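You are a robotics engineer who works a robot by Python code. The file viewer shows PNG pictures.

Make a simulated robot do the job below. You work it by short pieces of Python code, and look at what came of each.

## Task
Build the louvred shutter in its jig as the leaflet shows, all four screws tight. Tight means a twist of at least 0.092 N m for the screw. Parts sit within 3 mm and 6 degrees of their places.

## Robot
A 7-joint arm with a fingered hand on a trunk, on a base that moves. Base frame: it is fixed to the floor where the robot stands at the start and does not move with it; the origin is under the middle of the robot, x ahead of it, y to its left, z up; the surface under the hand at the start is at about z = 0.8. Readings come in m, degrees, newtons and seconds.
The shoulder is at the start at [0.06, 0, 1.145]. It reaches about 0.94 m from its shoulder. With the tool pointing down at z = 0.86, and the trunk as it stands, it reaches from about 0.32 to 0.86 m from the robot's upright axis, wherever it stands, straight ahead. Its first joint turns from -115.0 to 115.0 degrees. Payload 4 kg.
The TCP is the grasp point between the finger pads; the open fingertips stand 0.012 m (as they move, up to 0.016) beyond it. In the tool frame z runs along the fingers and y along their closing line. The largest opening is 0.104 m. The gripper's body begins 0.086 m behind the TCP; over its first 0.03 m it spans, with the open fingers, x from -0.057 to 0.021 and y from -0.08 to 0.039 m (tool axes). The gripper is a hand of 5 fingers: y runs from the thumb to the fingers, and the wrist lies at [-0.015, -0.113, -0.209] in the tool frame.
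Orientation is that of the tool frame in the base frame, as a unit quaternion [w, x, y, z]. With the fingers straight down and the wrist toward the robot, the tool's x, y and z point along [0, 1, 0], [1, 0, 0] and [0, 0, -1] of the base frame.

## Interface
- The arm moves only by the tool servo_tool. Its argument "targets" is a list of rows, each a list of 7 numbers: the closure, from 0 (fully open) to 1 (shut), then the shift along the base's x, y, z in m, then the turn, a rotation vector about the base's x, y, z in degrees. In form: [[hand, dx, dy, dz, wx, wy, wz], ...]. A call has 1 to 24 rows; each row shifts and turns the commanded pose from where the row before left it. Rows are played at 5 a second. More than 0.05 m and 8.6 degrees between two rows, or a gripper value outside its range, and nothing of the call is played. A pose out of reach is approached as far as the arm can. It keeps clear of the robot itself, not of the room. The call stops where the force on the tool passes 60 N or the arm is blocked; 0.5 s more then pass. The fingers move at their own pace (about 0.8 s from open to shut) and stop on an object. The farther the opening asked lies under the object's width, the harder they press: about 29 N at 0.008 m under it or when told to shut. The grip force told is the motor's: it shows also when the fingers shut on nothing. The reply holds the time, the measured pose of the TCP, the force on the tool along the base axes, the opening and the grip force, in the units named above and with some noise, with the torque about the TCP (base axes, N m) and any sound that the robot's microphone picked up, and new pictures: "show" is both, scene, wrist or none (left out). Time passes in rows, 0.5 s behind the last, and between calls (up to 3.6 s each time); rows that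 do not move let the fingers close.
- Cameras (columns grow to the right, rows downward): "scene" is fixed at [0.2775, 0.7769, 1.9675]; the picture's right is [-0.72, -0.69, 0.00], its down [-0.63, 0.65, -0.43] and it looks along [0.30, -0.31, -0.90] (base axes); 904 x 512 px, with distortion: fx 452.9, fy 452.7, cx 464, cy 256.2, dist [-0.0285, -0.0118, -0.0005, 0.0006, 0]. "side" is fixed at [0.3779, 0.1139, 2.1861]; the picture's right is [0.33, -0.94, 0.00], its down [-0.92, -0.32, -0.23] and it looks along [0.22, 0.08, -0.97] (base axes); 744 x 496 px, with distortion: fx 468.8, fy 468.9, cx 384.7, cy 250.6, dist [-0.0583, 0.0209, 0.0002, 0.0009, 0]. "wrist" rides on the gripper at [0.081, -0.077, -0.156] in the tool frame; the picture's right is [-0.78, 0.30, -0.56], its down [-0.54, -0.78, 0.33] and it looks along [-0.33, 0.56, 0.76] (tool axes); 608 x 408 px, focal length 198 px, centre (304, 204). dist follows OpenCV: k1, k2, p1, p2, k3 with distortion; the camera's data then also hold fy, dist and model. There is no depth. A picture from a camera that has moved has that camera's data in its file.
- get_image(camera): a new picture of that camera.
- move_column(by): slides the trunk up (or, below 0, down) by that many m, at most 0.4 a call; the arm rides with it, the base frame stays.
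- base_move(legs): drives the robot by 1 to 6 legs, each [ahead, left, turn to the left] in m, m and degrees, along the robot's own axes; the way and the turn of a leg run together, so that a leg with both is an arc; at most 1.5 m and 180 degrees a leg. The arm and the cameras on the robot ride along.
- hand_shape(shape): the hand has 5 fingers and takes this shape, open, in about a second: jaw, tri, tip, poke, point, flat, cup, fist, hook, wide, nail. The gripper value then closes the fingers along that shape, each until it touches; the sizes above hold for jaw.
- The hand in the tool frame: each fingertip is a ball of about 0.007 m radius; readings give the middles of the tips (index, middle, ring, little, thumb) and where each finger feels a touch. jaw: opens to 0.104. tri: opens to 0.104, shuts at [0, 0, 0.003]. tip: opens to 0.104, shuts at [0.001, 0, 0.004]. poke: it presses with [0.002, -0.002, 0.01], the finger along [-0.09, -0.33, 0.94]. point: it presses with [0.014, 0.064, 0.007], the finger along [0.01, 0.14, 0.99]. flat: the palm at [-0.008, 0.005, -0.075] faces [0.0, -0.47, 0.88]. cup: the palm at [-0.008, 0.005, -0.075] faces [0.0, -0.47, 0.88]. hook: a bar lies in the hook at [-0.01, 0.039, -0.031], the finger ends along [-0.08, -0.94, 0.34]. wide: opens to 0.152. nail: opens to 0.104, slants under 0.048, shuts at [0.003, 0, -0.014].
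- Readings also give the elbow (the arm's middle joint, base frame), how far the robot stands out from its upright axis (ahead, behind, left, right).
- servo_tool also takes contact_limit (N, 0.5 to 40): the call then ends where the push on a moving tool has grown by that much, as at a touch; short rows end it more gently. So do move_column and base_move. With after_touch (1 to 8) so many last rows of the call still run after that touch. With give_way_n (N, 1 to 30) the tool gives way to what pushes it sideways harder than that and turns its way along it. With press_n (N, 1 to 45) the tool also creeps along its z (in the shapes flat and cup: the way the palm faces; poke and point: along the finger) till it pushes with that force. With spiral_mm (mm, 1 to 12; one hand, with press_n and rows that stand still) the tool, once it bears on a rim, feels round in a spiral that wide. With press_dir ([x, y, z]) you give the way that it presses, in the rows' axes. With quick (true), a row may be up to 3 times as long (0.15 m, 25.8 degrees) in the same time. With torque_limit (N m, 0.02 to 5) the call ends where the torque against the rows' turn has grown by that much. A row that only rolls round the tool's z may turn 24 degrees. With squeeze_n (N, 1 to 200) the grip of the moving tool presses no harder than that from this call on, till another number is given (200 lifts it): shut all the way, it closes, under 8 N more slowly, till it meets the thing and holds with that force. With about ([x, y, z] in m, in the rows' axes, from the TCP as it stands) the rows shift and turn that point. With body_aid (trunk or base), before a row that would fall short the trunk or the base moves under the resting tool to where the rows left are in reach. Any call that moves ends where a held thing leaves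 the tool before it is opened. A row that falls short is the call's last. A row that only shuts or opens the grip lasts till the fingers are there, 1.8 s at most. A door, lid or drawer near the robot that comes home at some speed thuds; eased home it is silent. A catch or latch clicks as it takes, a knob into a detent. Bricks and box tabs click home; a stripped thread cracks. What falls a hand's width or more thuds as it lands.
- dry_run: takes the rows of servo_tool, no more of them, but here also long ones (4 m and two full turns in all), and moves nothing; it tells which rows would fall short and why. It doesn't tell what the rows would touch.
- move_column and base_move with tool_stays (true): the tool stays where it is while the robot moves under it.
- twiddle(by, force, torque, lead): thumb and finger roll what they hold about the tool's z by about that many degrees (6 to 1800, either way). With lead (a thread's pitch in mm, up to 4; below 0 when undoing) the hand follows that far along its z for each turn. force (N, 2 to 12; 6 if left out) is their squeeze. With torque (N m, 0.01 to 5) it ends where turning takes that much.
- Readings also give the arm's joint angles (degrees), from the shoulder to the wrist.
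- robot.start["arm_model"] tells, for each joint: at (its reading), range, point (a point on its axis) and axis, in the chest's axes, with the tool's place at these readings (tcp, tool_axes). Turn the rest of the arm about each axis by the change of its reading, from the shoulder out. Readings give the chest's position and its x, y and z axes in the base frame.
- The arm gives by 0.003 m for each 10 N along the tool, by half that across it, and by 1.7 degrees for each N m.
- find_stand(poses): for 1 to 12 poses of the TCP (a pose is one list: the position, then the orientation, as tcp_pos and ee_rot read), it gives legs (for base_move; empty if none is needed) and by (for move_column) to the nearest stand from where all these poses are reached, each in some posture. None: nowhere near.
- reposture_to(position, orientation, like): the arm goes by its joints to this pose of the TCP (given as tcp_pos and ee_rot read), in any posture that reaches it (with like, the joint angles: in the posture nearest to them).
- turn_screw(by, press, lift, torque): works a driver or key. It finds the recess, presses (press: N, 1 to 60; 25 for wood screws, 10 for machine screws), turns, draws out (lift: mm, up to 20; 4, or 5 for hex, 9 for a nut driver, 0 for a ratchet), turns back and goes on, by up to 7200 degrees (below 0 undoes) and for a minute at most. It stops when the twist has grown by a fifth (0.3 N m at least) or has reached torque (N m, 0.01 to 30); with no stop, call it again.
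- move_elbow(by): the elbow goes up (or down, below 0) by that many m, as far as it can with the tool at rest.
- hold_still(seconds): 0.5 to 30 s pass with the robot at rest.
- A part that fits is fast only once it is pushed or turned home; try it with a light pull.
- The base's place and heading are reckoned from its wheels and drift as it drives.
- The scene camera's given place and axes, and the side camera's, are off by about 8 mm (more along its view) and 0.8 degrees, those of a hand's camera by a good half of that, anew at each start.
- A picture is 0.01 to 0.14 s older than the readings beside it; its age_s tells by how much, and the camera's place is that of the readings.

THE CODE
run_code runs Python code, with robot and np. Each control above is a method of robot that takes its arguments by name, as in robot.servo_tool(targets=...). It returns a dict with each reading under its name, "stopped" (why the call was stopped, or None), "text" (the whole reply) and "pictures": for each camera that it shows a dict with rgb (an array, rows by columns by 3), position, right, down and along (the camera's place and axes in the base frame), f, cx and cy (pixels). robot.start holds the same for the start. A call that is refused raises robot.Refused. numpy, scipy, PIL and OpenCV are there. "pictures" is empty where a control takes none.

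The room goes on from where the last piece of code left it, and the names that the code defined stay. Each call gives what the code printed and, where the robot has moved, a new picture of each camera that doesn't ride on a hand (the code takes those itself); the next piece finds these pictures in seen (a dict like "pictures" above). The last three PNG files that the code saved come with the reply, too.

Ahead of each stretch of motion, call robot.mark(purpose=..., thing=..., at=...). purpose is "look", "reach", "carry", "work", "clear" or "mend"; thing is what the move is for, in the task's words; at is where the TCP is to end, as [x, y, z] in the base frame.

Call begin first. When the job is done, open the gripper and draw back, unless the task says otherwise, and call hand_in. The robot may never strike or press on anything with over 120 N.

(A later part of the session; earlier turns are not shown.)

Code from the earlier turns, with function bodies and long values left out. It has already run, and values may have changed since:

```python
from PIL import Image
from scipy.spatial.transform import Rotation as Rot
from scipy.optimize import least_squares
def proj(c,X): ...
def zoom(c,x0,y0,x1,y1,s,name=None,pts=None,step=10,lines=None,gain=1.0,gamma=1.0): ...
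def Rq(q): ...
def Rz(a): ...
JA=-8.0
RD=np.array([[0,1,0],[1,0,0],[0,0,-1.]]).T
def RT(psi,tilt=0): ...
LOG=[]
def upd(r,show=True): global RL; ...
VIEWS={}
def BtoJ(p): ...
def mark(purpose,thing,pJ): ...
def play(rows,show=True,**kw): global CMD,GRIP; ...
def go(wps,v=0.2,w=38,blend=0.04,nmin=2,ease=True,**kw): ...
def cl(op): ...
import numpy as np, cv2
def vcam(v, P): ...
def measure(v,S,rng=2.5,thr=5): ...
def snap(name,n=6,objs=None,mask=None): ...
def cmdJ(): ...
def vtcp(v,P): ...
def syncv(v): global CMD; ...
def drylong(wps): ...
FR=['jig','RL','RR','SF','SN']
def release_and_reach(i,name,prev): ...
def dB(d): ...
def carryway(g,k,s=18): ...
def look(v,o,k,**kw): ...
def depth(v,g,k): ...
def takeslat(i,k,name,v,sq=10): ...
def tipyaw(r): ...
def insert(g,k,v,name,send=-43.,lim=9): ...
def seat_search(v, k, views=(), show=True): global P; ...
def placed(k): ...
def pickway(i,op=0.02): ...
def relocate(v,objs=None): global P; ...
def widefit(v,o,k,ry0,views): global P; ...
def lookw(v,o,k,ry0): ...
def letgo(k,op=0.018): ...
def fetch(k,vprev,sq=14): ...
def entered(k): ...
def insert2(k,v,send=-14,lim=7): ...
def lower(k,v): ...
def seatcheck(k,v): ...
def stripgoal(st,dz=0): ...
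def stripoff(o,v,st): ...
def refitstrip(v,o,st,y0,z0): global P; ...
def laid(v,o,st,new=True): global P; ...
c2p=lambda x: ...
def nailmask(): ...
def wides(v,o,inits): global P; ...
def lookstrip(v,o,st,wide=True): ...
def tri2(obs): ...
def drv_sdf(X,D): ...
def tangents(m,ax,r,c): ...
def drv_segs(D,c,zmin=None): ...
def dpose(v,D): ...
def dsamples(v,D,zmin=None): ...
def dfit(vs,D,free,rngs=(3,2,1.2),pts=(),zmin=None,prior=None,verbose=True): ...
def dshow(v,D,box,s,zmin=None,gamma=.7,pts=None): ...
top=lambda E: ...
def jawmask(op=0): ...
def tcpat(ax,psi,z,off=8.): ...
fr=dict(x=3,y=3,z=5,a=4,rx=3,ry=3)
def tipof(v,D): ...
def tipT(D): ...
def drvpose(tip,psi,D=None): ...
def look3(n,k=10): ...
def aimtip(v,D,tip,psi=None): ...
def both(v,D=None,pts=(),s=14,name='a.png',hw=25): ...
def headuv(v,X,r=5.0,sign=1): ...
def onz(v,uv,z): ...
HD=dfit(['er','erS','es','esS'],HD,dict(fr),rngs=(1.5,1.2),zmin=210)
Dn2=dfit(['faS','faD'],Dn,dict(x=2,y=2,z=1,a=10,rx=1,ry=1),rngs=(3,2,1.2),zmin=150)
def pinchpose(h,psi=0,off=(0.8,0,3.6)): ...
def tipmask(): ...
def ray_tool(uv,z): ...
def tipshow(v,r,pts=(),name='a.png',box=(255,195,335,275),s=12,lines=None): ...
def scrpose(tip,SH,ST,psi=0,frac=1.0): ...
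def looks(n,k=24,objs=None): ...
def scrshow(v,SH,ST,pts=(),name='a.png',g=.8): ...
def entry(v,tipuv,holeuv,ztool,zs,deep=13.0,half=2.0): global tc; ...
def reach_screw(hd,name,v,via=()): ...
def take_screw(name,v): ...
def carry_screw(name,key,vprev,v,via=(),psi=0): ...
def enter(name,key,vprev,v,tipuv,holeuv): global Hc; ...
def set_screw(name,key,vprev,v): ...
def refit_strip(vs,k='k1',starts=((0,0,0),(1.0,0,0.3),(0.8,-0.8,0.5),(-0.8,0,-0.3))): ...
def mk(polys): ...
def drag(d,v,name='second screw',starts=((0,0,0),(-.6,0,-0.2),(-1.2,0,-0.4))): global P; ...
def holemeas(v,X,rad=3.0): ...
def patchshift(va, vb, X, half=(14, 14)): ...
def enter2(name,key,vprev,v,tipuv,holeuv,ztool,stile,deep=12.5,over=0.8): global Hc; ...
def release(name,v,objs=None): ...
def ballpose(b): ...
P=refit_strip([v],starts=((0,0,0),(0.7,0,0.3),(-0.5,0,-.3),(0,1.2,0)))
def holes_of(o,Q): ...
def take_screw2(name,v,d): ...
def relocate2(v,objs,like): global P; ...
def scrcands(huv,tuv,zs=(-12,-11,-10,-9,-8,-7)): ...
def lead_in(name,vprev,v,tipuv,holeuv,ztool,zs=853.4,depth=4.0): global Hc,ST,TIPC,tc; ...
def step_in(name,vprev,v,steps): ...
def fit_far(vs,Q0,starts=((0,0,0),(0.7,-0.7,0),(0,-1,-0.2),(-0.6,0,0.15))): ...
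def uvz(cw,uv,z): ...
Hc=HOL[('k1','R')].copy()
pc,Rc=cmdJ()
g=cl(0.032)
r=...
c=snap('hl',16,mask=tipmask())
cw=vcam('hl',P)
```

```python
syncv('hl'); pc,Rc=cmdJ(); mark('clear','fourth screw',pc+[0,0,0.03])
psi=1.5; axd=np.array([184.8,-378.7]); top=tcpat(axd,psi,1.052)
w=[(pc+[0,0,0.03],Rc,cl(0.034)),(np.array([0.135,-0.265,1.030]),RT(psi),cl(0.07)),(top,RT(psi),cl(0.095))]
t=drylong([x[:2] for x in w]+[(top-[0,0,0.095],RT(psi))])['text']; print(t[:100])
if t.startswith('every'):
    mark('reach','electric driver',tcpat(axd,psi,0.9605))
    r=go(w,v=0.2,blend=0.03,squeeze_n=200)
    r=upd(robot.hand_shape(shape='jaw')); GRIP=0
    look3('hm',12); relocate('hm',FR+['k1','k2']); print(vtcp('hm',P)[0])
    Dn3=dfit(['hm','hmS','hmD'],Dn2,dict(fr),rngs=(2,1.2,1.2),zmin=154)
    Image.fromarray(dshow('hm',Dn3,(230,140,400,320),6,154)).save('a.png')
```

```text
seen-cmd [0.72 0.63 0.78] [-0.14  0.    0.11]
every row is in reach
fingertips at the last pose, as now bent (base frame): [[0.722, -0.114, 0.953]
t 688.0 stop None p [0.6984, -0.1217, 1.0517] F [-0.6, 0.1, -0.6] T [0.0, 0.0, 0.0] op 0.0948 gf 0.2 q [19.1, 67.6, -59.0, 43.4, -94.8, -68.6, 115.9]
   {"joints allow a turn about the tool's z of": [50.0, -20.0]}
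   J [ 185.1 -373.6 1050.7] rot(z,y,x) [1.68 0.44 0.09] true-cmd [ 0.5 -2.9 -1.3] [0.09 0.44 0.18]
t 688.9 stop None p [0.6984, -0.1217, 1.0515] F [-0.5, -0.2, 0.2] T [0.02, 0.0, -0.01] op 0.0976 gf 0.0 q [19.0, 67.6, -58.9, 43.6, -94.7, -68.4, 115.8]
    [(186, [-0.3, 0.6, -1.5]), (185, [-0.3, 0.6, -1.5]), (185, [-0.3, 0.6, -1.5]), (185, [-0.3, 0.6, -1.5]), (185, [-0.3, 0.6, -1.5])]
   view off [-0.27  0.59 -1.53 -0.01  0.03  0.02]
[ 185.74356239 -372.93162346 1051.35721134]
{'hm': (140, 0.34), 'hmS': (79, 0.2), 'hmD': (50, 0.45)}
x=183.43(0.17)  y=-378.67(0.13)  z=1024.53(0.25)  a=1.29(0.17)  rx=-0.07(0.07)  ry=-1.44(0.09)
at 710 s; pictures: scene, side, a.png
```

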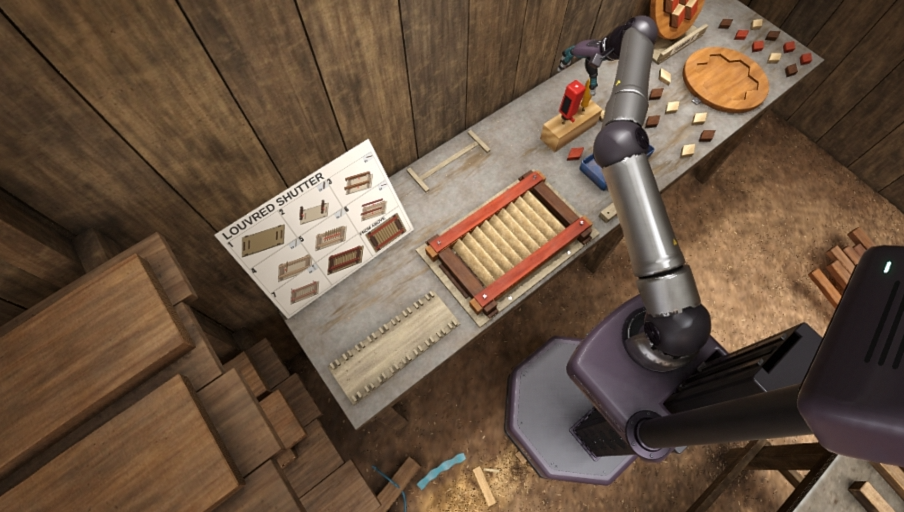

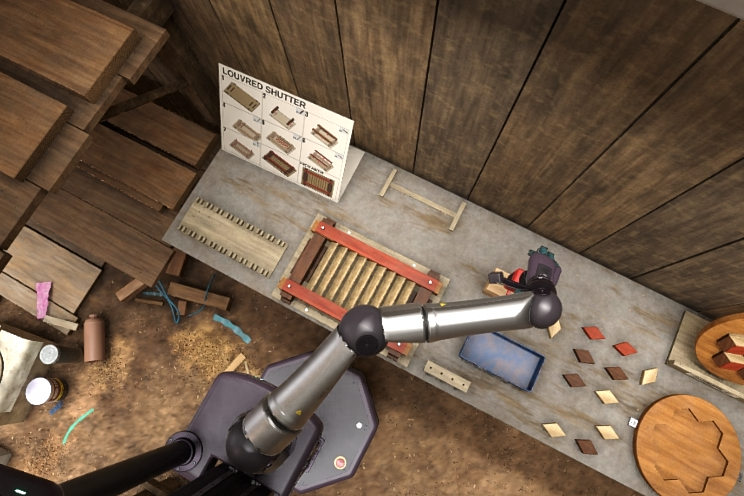

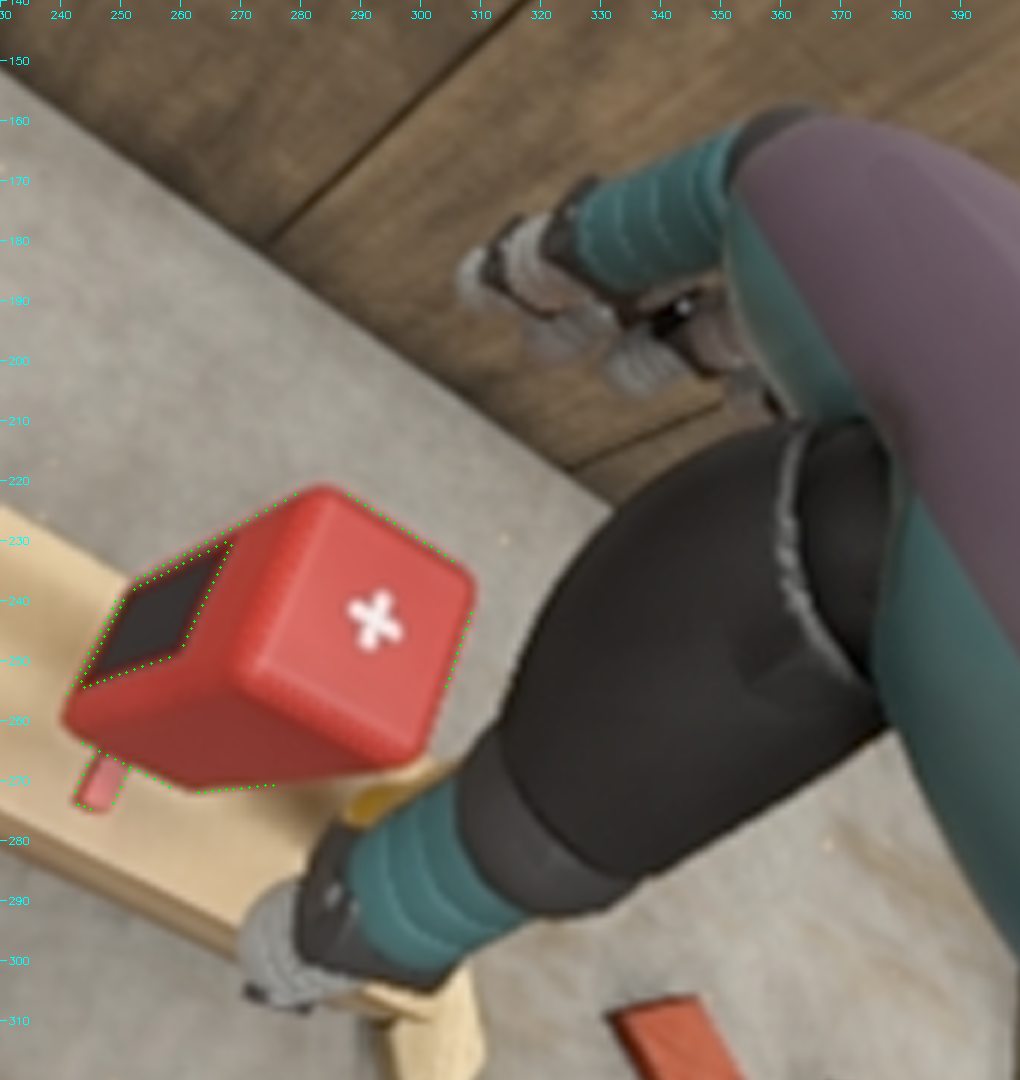

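```python
syncv('hm'); psi=1.3; axd=np.array([185.1,-378.7]); pg=tcpat(axd,psi,0.9605)
mark('reach','electric driver',pg)
r=go([(pg+[0,0,0.06],RT(psi),cl(0.092)),(pg+[0,0,0.012],RT(psi),cl(0.084)),(pg,RT(psi),cl(0.078))],v=0.1,blend=0.01); print(r.get('touch'))
r=play([[cl(0.06),0,0,0,0,0,0],[1.0,0,0,0,0,0,0],[1.0,0,0,0,0,0,0]],squeeze_n=200); print(r['fingertips'],r.get('touch'))
look3('hn',6); relocate('hn',FR+['k1','k2']); print(vtcp('hn',P)[0])
H=dfit(['hn','hnS'],HD,dict(fr),rngs=(3,2,1.2),zmin=154)
Image.fromarray(dshow('hn',H,(230,140,400,320),6,154)).save('a.png')
```

```text
seen-cmd [ 1.15 -2.23 -0.64] [0.05 0.39 0.22]
t 713.0 stop None p [0.699, -0.1189, 0.9611] F [0.8, 0.3, -0.2] T [0.01, -0.01, 0.01] op 0.0773 gf 0.0 q [17.4, 73.0, -55.3, 49.7, -90.0, -60.8, 107.7]
   {"joints allow a turn about the tool's z of": [50.0, -30.0]}
   J [ 185.1 -369.6  961.2] rot(z,y,x) [ 1.22 -0.03 -0.15] true-cmd [0.2 1.1 0.7] [-0.15 -0.03 -0.08]
None
t 716.2 stop None p [0.6993, -0.1189, 0.9609] F [1.3, -1.4, 0.8] T [-0.01, -0.01, 0.01] op 0.032 gf 29.2 q [17.4, 73.0, -55.3, 49.7, -90.0, -60.8, 107.7]
   {'mean force': [0.58, -0.18, 0.13], 'touch': [[0.0076, 0.021, 0.0045], [-0.0105, 0.0216, 0.0042], [-0.0261, 0.0201, 0.0003], None, [0.0012, -0.021, 0.0032]], "joints allow a turn about the tool's z of": [50.0, -30.0]}
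   J [ 185.3 -369.5  961.1] rot(z,y,x) [ 1.23 -0.02 -0.14] true-cmd [0.4 1.2 0.6] [-0.14 -0.02 -0.07]
[[0.0065, 0.0248, 0.0043], [-0.0107, 0.0256, 0.0039], [-0.027, 0.0247, 0.0008], [-0.0427, 0.0217, -0.0115], [0.0011, -0.0255, 0.0027]] [[0.0076, 0.021, 0.0045], [-0.0105, 0.0216, 0.0042], [-0.0261, 0.0201, 0.0003], None, [0.0012, -0.021, 0.0032]]
    [(386, [-0.4, 0.3, -1.5]), (155, [-0.7, 1.6, 0.1]), (385, [-0.4, 0.3, -1.5]), (385, [-0.4, 0.3, -1.5]), (386, [-0.4, 0.3, -1.5])]
   view off [-0.39  0.3  -1.52 -0.06  0.04  0.08]
[ 184.92546755 -369.30650437  959.64989014]
{'hn': (91, 0.21), 'hnS': (60, 0.44)}
x=-1.76(0.36)  y=-7.63(0.25)  z=65.29(0.41)  a=-2.30(0.17)  rx=-0.24(0.08)  ry=-1.16(0.17)
at 716 s; pictures: scene, side, a.png
```

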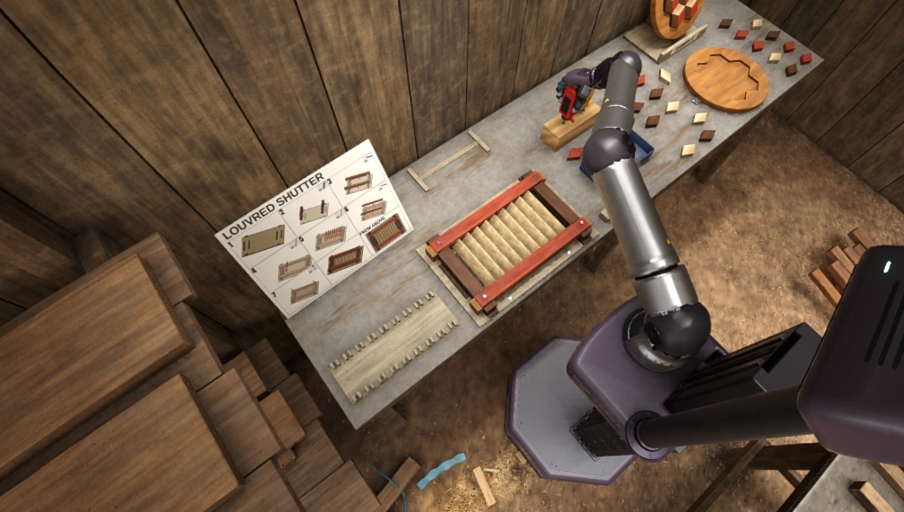

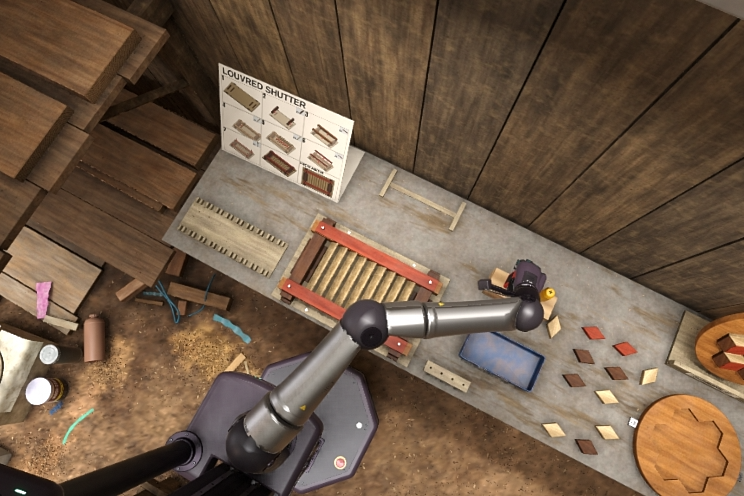

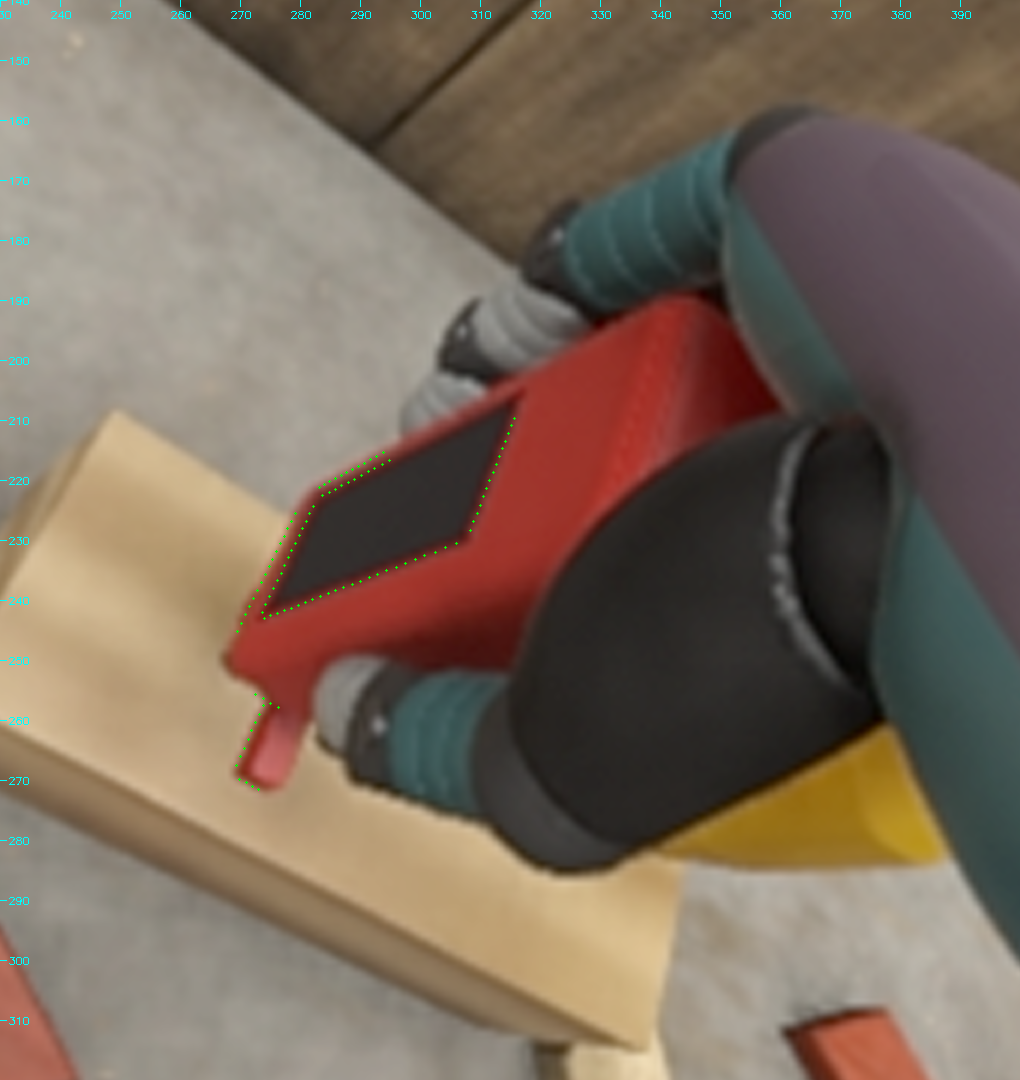

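```python
HD=H
print('k1R head',[np.round(onz('hl',np.array([300.3,228.8]),z),1) for z in(865,866.5,868)])
print('k1L head',[np.round(onz('he',np.array([302.8,226.4]),z),1) for z in(865,866.5,868)])
HEAD={('k1','R'):np.array([97.8,-175.5,866.5]),('k1','L'):np.array([98.8,175.0,866.5]),('k2','R'):np.array([-97.5,-175.3,869.]),('k2','L'):np.array([-97.1,175.3,868.])}
ims=[];lab=[]
for key,X in HEAD.items():
    for v in('hf','hg','hh','hi','hl','hm','hn','he','gm','gn','go','gy'):
        if key==('k1','R') and v not in('hl','hm','hn'): continue
        if key==('k1','L') and v in('gm','gn','go','gy'): continue
        cw=vcam(v,P); d=X-cw['position']
        if d@cw['along']<50: continue
        u=proj(cw,X[None])[0]
        if 12<u[0]<596 and 12<u[1]<396 and not VIEWS[v]['mask'][int(u[1]),int(u[0])]:
            print(key,v,np.round(u,1),'dist',round(np.linalg.norm(d)))
            u=np.round(u); im=zoom(VIEWS[v],u[0]-14,u[1]-14,u[0]+14,u[1]+14,13,step=5,gamma=.8,pts=proj(cw,np.array([X,[X[0],X[1],853.5]]))); cv2.putText(im,key[0]+key[1]+' '+v,(120,350),0,.8,(255,255,0),2); ims.append(im)
while len(ims)%4: ims.append(np.zeros_like(ims[0]))
Image.fromarray(np.vstack([np.hstack(ims[i:i+4]) for i in range(0,len(ims),4)])).save('a.png')
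```

```text
k1R head [array([  98.4, -176.3,  865. ]), array([  97.7, -175.5,  866.5]), array([  97. , -174.8,  868. ])]
k1L head [array([ 99.7, 174. , 865. ]), array([ 98.9, 174.9, 866.5]), array([ 98.1, 175.7, 868. ])]
('k1', 'R') hm [ 51.5 246.1] dist 362
('k2', 'R') hg [214.7 132. ] dist 163
('k2', 'R') hh [201.1 170. ] dist 208
('k2', 'R') gn [162.8  94.8] dist 174
('k2', 'R') go [165.7 145.2] dist 217
at 716 s; pictures: a.png
```

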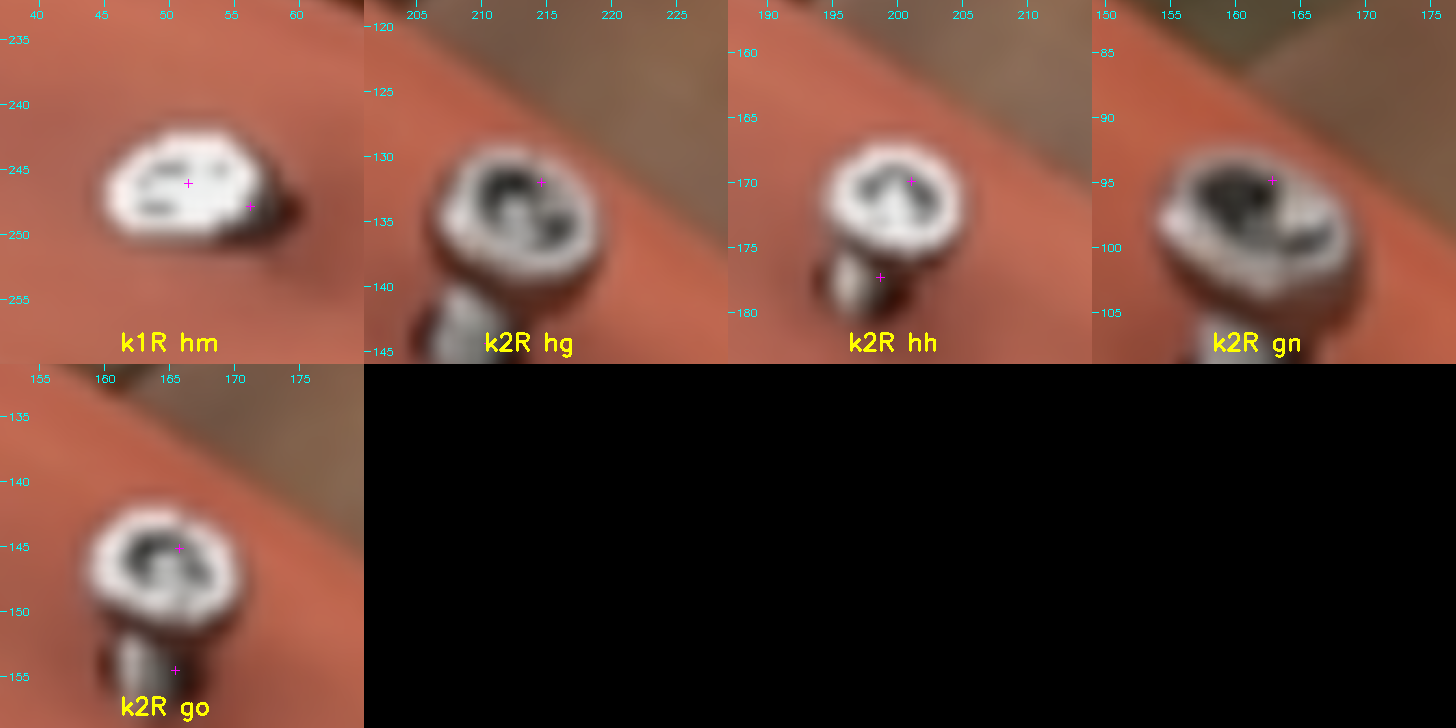

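```python
def triang(obs):
    cs=[(vcam(v,P),np.array(u,float)) for v,u in obs]
    s=least_squares(lambda x:np.concatenate([proj(c,x[None])[0]-u for c,u in cs]),[0,-175.,866.]); print(np.round(s.x,2),np.round(s.fun,2)); return s.x
HEAD[('k1','R')]=triang([('hl',(300.3,228.8)),('hm',(51.0,246.0))])
HEAD[('k2','R')]=triang([('hg',(212.8,134.2)),('hh',(199.7,171.2)),('gn',(161.5,97.6)),('go',(164.6,146.5))])
```

```text
[  97.62 -175.32  866.85] [ 0.   -0.06  0.    0.06]
[ -97.76 -174.61  866.09] [-0.06 -0.15  0.05 -0.02 -0.05  0.    0.1   0.2 ]
at 716 s; pictures: none, as the robot has not moved
```

```python
syncv('hn'); pc,Rc=cmdJ(); print('tip',tipof('hn',HD))
PSI=8
X=HEAD[('k1','R')]
p2,R2=drvpose(X+[0,0,9],PSI,HD); p1,_=drvpose(X+[10,-22,24],PSI,HD)
up=pc+[-0.0015,0,0.084]
allw=[(up,Rc),(p1,R2),(p2,R2),(p2-[0,0,0.028],R2),(p2,R2)]
for key in(('k1','L'),('k2','L'),('k2','R')):
    q,_=drvpose(HEAD[key]+[0,0,12],PSI,HD); allw+=[(q,R2),(q-[0,0,0.03],R2),(q,R2)]
t=drylong(allw)['text']; print(t[:300])
if t.startswith('every'):
    mark('carry','electric driver',p2)
    r=go([(pc+[-0.001,0,0.055],Rc,1.0),(up,Rc,1.0),(p1,R2,1.0),(p2,R2,1.0)],v=0.11,blend=0.012)
    look3('ho',10); relocate('ho',FR+['k1','k2'])
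    H=dfit(['ho','hoS'],HD,dict(fr),rngs=(2,1.2,1.2),zmin=210); print('tip',np.round(tipof('ho',H),1),'head',np.round(X,1))
    both('ho',H,[X])
```

```text
seen-cmd [ 0.01  1.4  -0.85] [-0.21  0.01  0.  ]
tip [ 187.78161717 -378.56784765  802.82978461]
every row is in reach
fingertips at the last pose, as now bent (base frame): [[0.467, 0.126, 1.033], [0.467, 0.109, 1.032], [0.468, 0.093, 1.036], [0.465, 0.077, 1.048], [0.416, 0.118, 1.034]]
t 720.4 stop None p [0.6358, 0.0938, 1.0345] F [0.3, 0.0, -3.5] T [0.05, 0.03, 0.01] op 0.0311 gf 29.2 q [-15.3, 48.3, -62.7, 93.5, -94.2, -59.8, 93.6]
   {'touch': [[0.0062, 0.0209, 0.004], [-0.0114, 0.0209, 0.0046], [-0.0256, 0.0212, -0.0004], None, [0.0008, -0.0214, 0.0032]], "joints allow a turn about the tool's z of": [60.0, -110.0]}
   J [  95.8 -168.3 1033.6] rot(z,y,x) [9.85 0.96 0.47] true-cmd [-0.8 -0.9  0.8] [ 0.38 -0.22 -0.46]
    [(629, [0.1, 0.8, -0.6]), (629, [0.1, 0.8, -0.6]), (629, [0.1, 0.8, -0.6]), (627, [0.1, 0.8, -0.5]), (629, [0.1, 0.8, -0.5])]
   view off [ 0.09  0.78 -0.56  0.02  0.05  0.05]
{'ho': (118, 0.29), 'hoS': (94, 0.22)}
x=-1.55(0.23)  y=-9.20(0.20)  z=64.47(0.31)  a=-1.53(0.16)  rx=0.46(0.07)  ry=-1.43(0.09)
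tip [  98.3 -172.8  875.2] head [  97.6 -175.3  866.8]
at 720 s; pictures: scene, side, a.png
```

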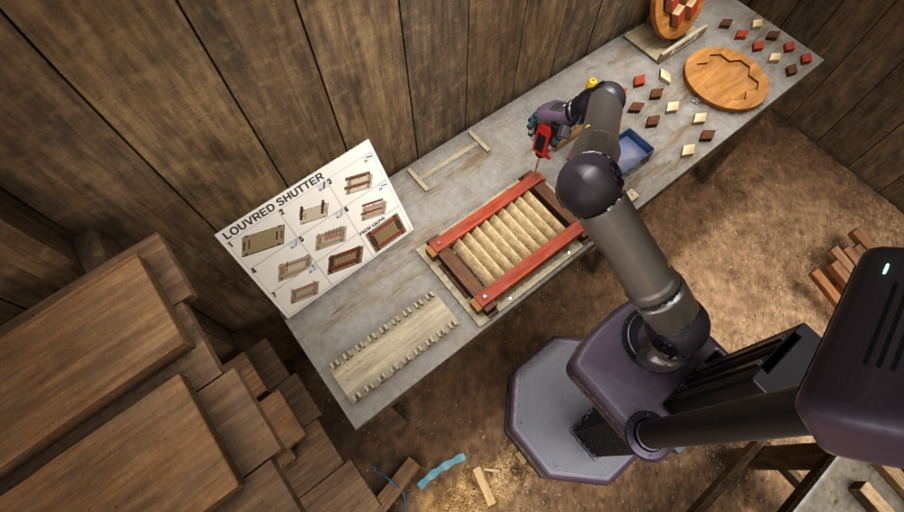

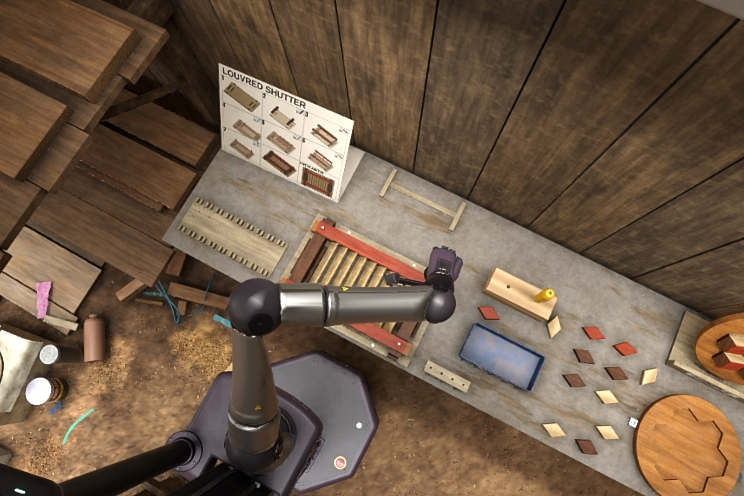

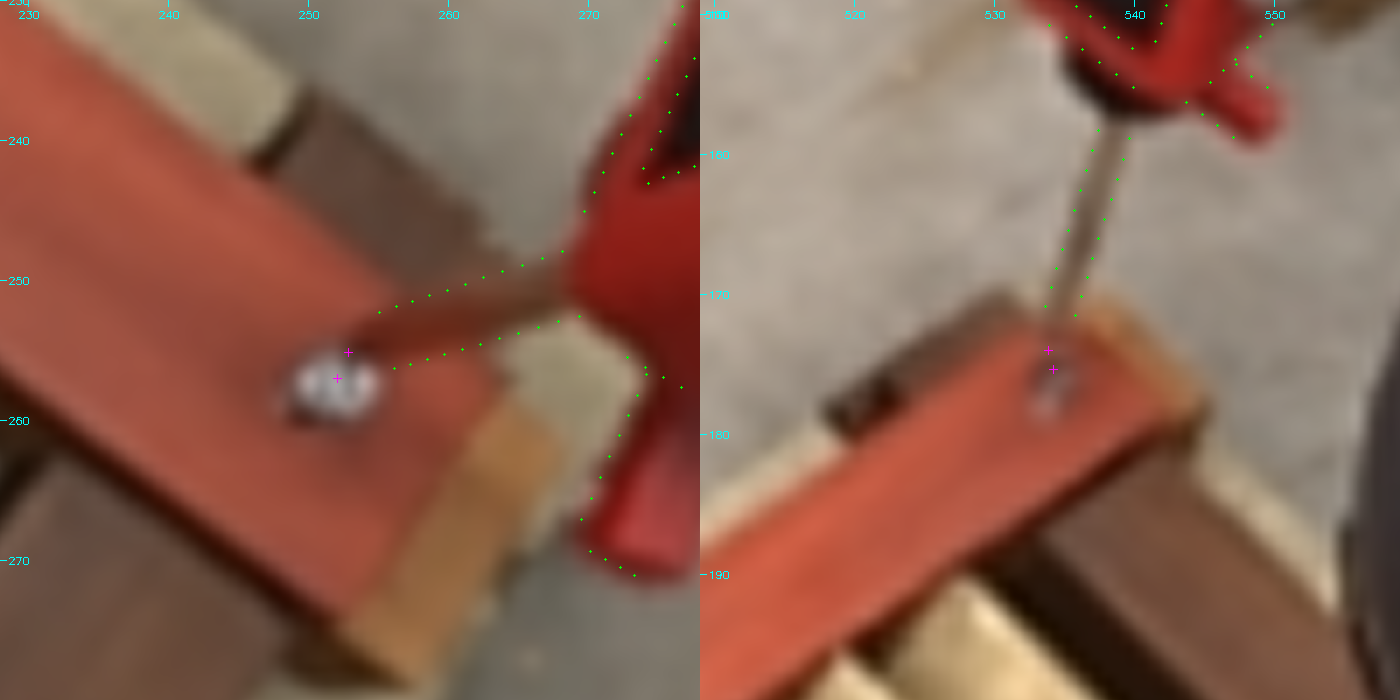

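```python
HD=H
Xv=onz('ho',np.array([252.0,257.3]),X[2]); print(np.round(Xv,1)); Xa=0.5*(X+Xv)
p,R=aimtip('ho',HD,Xa+[0,0,5.5]); mark('reach','far right screw',p)
r=go([(p,R,1.0)],v=0.02,nmin=3)
look3('hp',8); relocate2('hp',FR+['k1','k2'],'ho')
H=dfit(['hp','hpS'],HD,dict(fr),rngs=(1.5,1.2,1.2),zmin=210); print('tip',np.round(tipof('hp',H),1),'head',np.round(Xa,1))
both('hp',H,[Xa],s=22,hw=16)
```

```text
[  97.2 -175.5  866.8]
   tip now [  98.3 -172.8  875.2] shift [-0.9 -2.6 -2.8] upright by [-1.15  0.34  0.  ]
t 721.4 stop None p [0.6364, 0.093, 1.0309] F [0.3, -0.5, -2.6] T [0.01, 0.02, 0.03] op 0.0311 gf 28.9 q [-16.3, 48.6, -62.9, 94.0, -94.2, -58.4, 93.1]
   {'touch': [[0.0058, 0.0203, 0.0042], [-0.0112, 0.0208, 0.004], [-0.0265, 0.0211, -0.0003], None, [0.0003, -0.0205, 0.0029]], "joints allow a turn about the tool's z of": [60.0, -110.0]}
   J [  96.  -167.7 1030.7] rot(z,y,x) [ 9.88  1.06 -0.9 ] true-cmd [-0.6 -1.   0.9] [ 0.16 -0.47 -0.42]
    [(620, [-0.0, 0.6, -0.1]), (620, [-0.0, 0.6, -0.1]), (620, [-0.1, 0.6, -0.1]), (620, [-0.0, 0.6, -0.1]), (620, [-0.1, 0.6, -0.1])]
   tcp [  95.84 -166.9  1030.45]
{'hp': (114, 0.26), 'hpS': (87, 0.28)}
x=-0.55(0.27)  y=-9.76(0.22)  z=63.55(0.36)  a=-1.04(0.17)  rx=0.55(0.08)  ry=-1.18(0.10)
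tip [  98.1 -176.1  871.9] head [  97.4 -175.4  866.8]
at 721 s; pictures: scene, side, a.png
```

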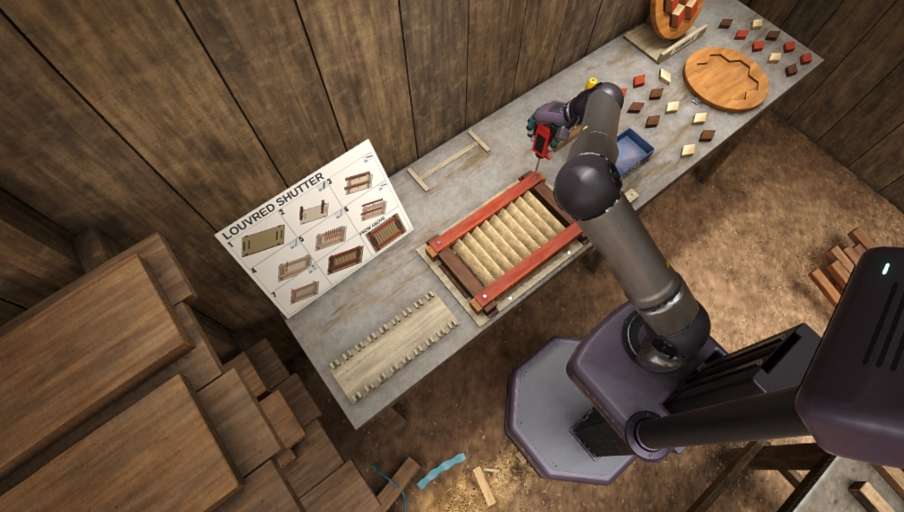

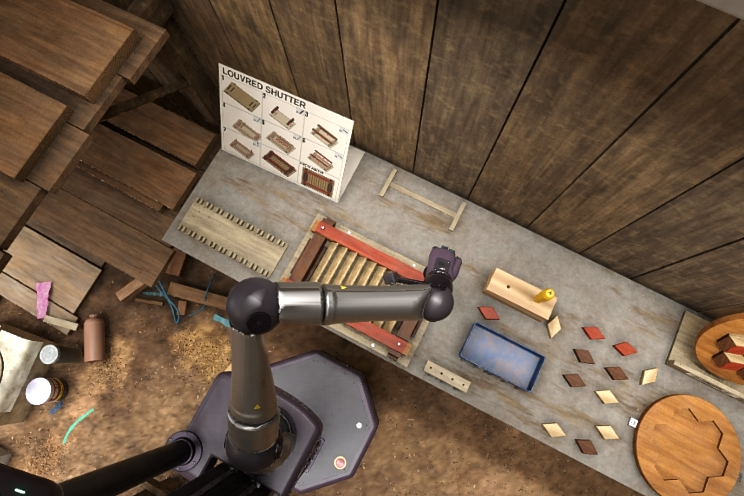

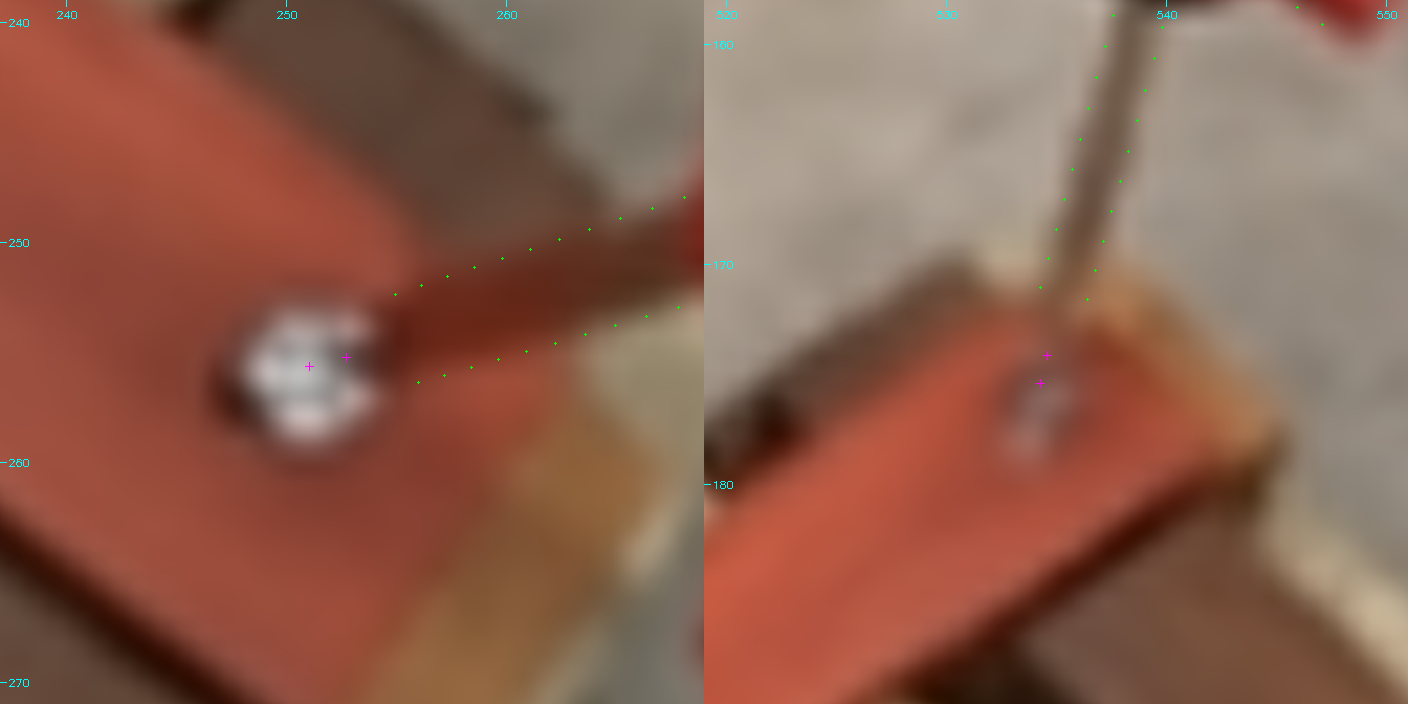

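```python
pc,Rc=cmdJ(); mark('work','far right screw',pc+[0,0,-0.012])
r=upd(robot.turn_screw(by=7200,press=25,lift=4,torque=0.16)); print(r['text'])
look3('hq',8); relocate2('hq',FR+['k1','k2'],'hp'); syncv('hq')
H=dfit(['hq','hqS'],HD,dict(fr),rngs=(3,2,1.2),zmin=210); print('tip',np.round(tipof('hq',H),1))
both('hq',H,[Xa,np.r_[Xa[:2],853.4]],s=18,hw=20)
```

```text
t 762.3 stop the bit climbs out: the screw is home, or wants a harder push p [0.6442, 0.0821, 1.0037] F [-0.4, 0.2, -2.8] T [-0.06, 0.1, -0.01] op 0.0299 gf 28.9 q [-12.0, 52.4, -59.7, 89.9, -94.6, -59.4, 94.4]
   {'touch': [[0.0055, 0.018, 0.0037], [-0.0126, 0.0228, 0.0052], [-0.025, 0.0242, -0.0004], None, [-0.0054, -0.0232, 0.0019]], 'turned': 0.0}
time: 762.3
tcp_pos: [0.6442, 0.0821, 1.0037]
ee_rot: [-0.027, 0.689, 0.724, -0.017]
ft_force: [-0.4, 0.2, -2.8]
torque: [-0.06, 0.1, -0.01]
opening: 0.0299
grasp_force: 28.9
shape: jaw
fingertips: [[0.007, 0.0214, 0.004], [-0.0111, 0.0277, 0.0045], [-0.0279, 0.0279, 0.0002], [-0.0417, 0.0207, -0.0117], [-0.007, -0.0271, 0.0024]]
touch: [[0.0055, 0.018, 0.0037], [-0.0126, 0.0228, 0.0052], [-0.025, 0.0242, -0.0004], -, [-0.0054, -0.0232, 0.0019]]
joint angles: [-12.0, 52.4, -59.7, 89.9, -94.6, -59.4, 94.4]
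elbow: [0.4092, 0.3519, 1.3613]
trunk travel left (down, up): [-0.727, 0.263]
robot x, y, heading: [0.0746, 0.3339, -7.2]
stands out: [0.665, 0.276, 0.276, 0.276]
chest position: [0.0743, 0.3363, 1.1473]
chest axes: [[0.9919, -0.1269, -0.002], [0.1269, 0.9919, -0.0002], [0.002, 0.0, 1.0]]
turned: 0.0
stopped: the bit climbs out: the screw is home, or wants a harder push
    [(625, [-0.8, 1.6, -1.3]), (625, [-0.8, 1.6, -1.3]), (625, [-0.8, 1.6, -1.3]), (626, [-0.8, 1.6, -1.3]), (626, [-0.8, 1.5, -1.3])]
   tcp [ 104.04 -177.54 1002.81]
   seen-cmd [  7.39 -10.75 -27.02] [ 1.3   2.15 -0.22]
{'hq': (54, 0.45), 'hqS': (67, 0.59)}
x=-4.57(0.39)  y=-10.69(0.37)  z=62.43(0.50)  a=-2.96(0.34)  rx=1.63(0.17)  ry=-3.44(0.16)
tip [ 103.6 -180.3  843.2]
at 762 s; pictures: scene, side, a.png
```

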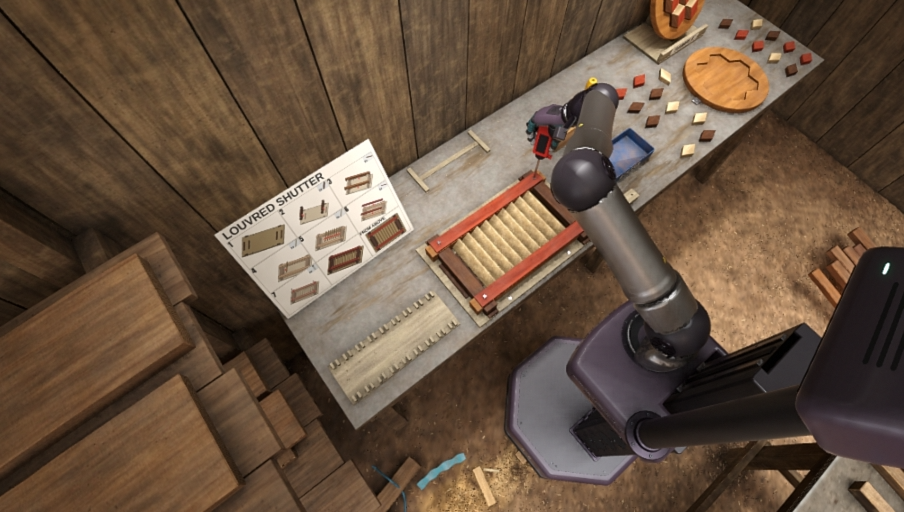

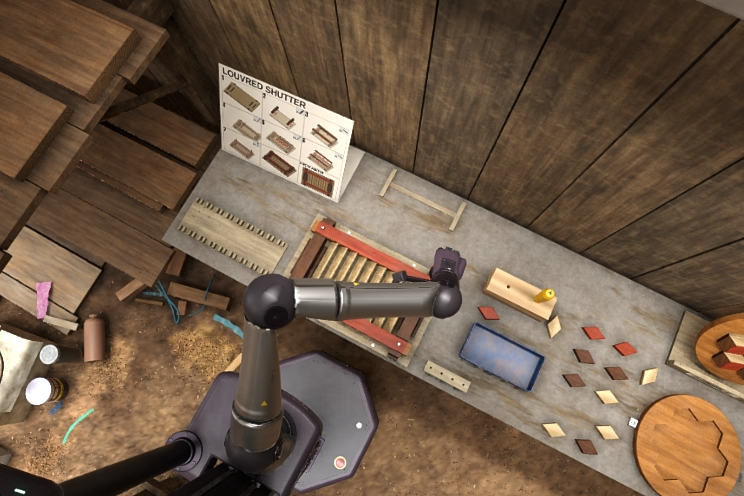

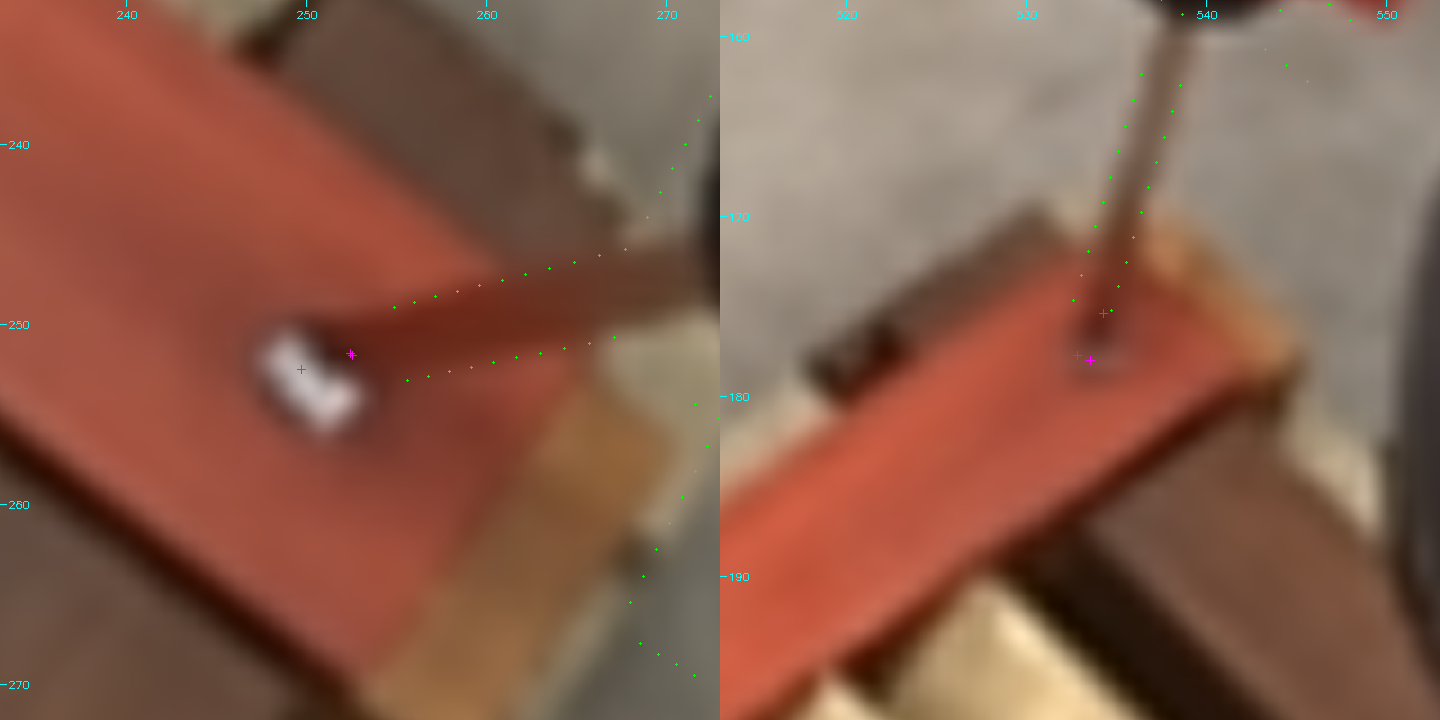

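```python
best=[]
for dz in(8,12,16,20):
  for a in(-15,0,15):
    H0=dict(HD); H0['z']+=dz; H0['a']+=a; H0['rx']+=1; H0['ry']-=2; H0['x']-=4
    try:
        Hh=dfit(['hq','hqS'],H0,{'x':5,'y':5,'z':6,'a':10,'rx':4,'ry':4},rngs=(4,3,2,1.2),zmin=210,verbose=False)
    except Exception as e: continue
    n=0
    for v in('hq','hqS'):
        for key,t,S in dsamples(v,Hh,210):
            off,g,ok=measure(v,S,1.2); n+=int((ok&(g>8)&(np.abs(off)<0.5)).sum())
    best.append((n,Hh)); print(n,{k:round(Hh[k],1) for k in fr},np.round(tipof('hq',Hh),1))
H=max(best,key=lambda x:x[0])[1]
A=dshow('hq',H,(230,160,400,310),5,zmin=215); B=dshow('hqS',H,(510,100,585,190),8.33,zmin=215)
h=min(A.shape[0],B.shape[0]); Image.fromarray(np.hstack([A[:h],B[:h]])).save('a.png')
```

```text
105 {'x': -2.7, 'y': -12.4, 'z': 63.3, 'a': -8.1, 'rx': 3.0, 'ry': -2.0} [ 100.6 -177.6  844.3]
89 {'x': -4.8, 'y': -11.4, 'z': 63.4, 'a': -1.1, 'rx': 2.4, 'ry': -3.0} [ 101.4 -178.   844.3]
170 {'x': -0.5, 'y': -14.8, 'z': 62.7, 'a': 17.3, 'rx': 3.1, 'ry': -2.6} [  99.3 -176.5  843.9]
101 {'x': -2.8, 'y': -11.9, 'z': 68.0, 'a': -11.9, 'rx': 2.8, 'ry': -2.0} [ 101.6 -178.7  848.9]
111 {'x': -7.9, 'y': -6.8, 'z': 87.0, 'a': 11.4, 'rx': 3.7, 'ry': -2.0} [  90.8 -169.   868.8]
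170 {'x': -0.6, 'y': -14.8, 'z': 62.7, 'a': 17.3, 'rx': 3.0, 'ry': -2.6} [  99.3 -176.5  843.9]
102 {'x': -4.6, 'y': -9.7, 'z': 79.3, 'a': -12.8, 'rx': 2.1, 'ry': -2.4} [ 101.7 -179.4  860.1]
116 {'x': -10.5, 'y': -2.9, 'z': 91.7, 'a': 12.5, 'rx': -0.4, 'ry': -3.7} [  99.6 -177.5  872.8]
227 {'x': -0.6, 'y': -16.2, 'z': 73.9, 'a': 17.0, 'rx': 3.9, 'ry': -2.3} [  97.9 -175.4  855.3]
103 {'x': -4.3, 'y': -9.9, 'z': 79.3, 'a': -13.2, 'rx': 2.2, 'ry': -2.3} [ 101.7 -179.5  860.1]
120 {'x': -8.8, 'y': -4.1, 'z': 89.9, 'a': 14.0, 'rx': 0.1, 'ry': -3.3} [  99.1 -177.1  870.9]
121 {'x': -7.9, 'y': -3.8, 'z': 90.0, 'a': 15.6, 'rx': -0.1, 'ry': -3.0} [  99.1 -177.4  871. ]
at 762 s; pictures: a.png
```

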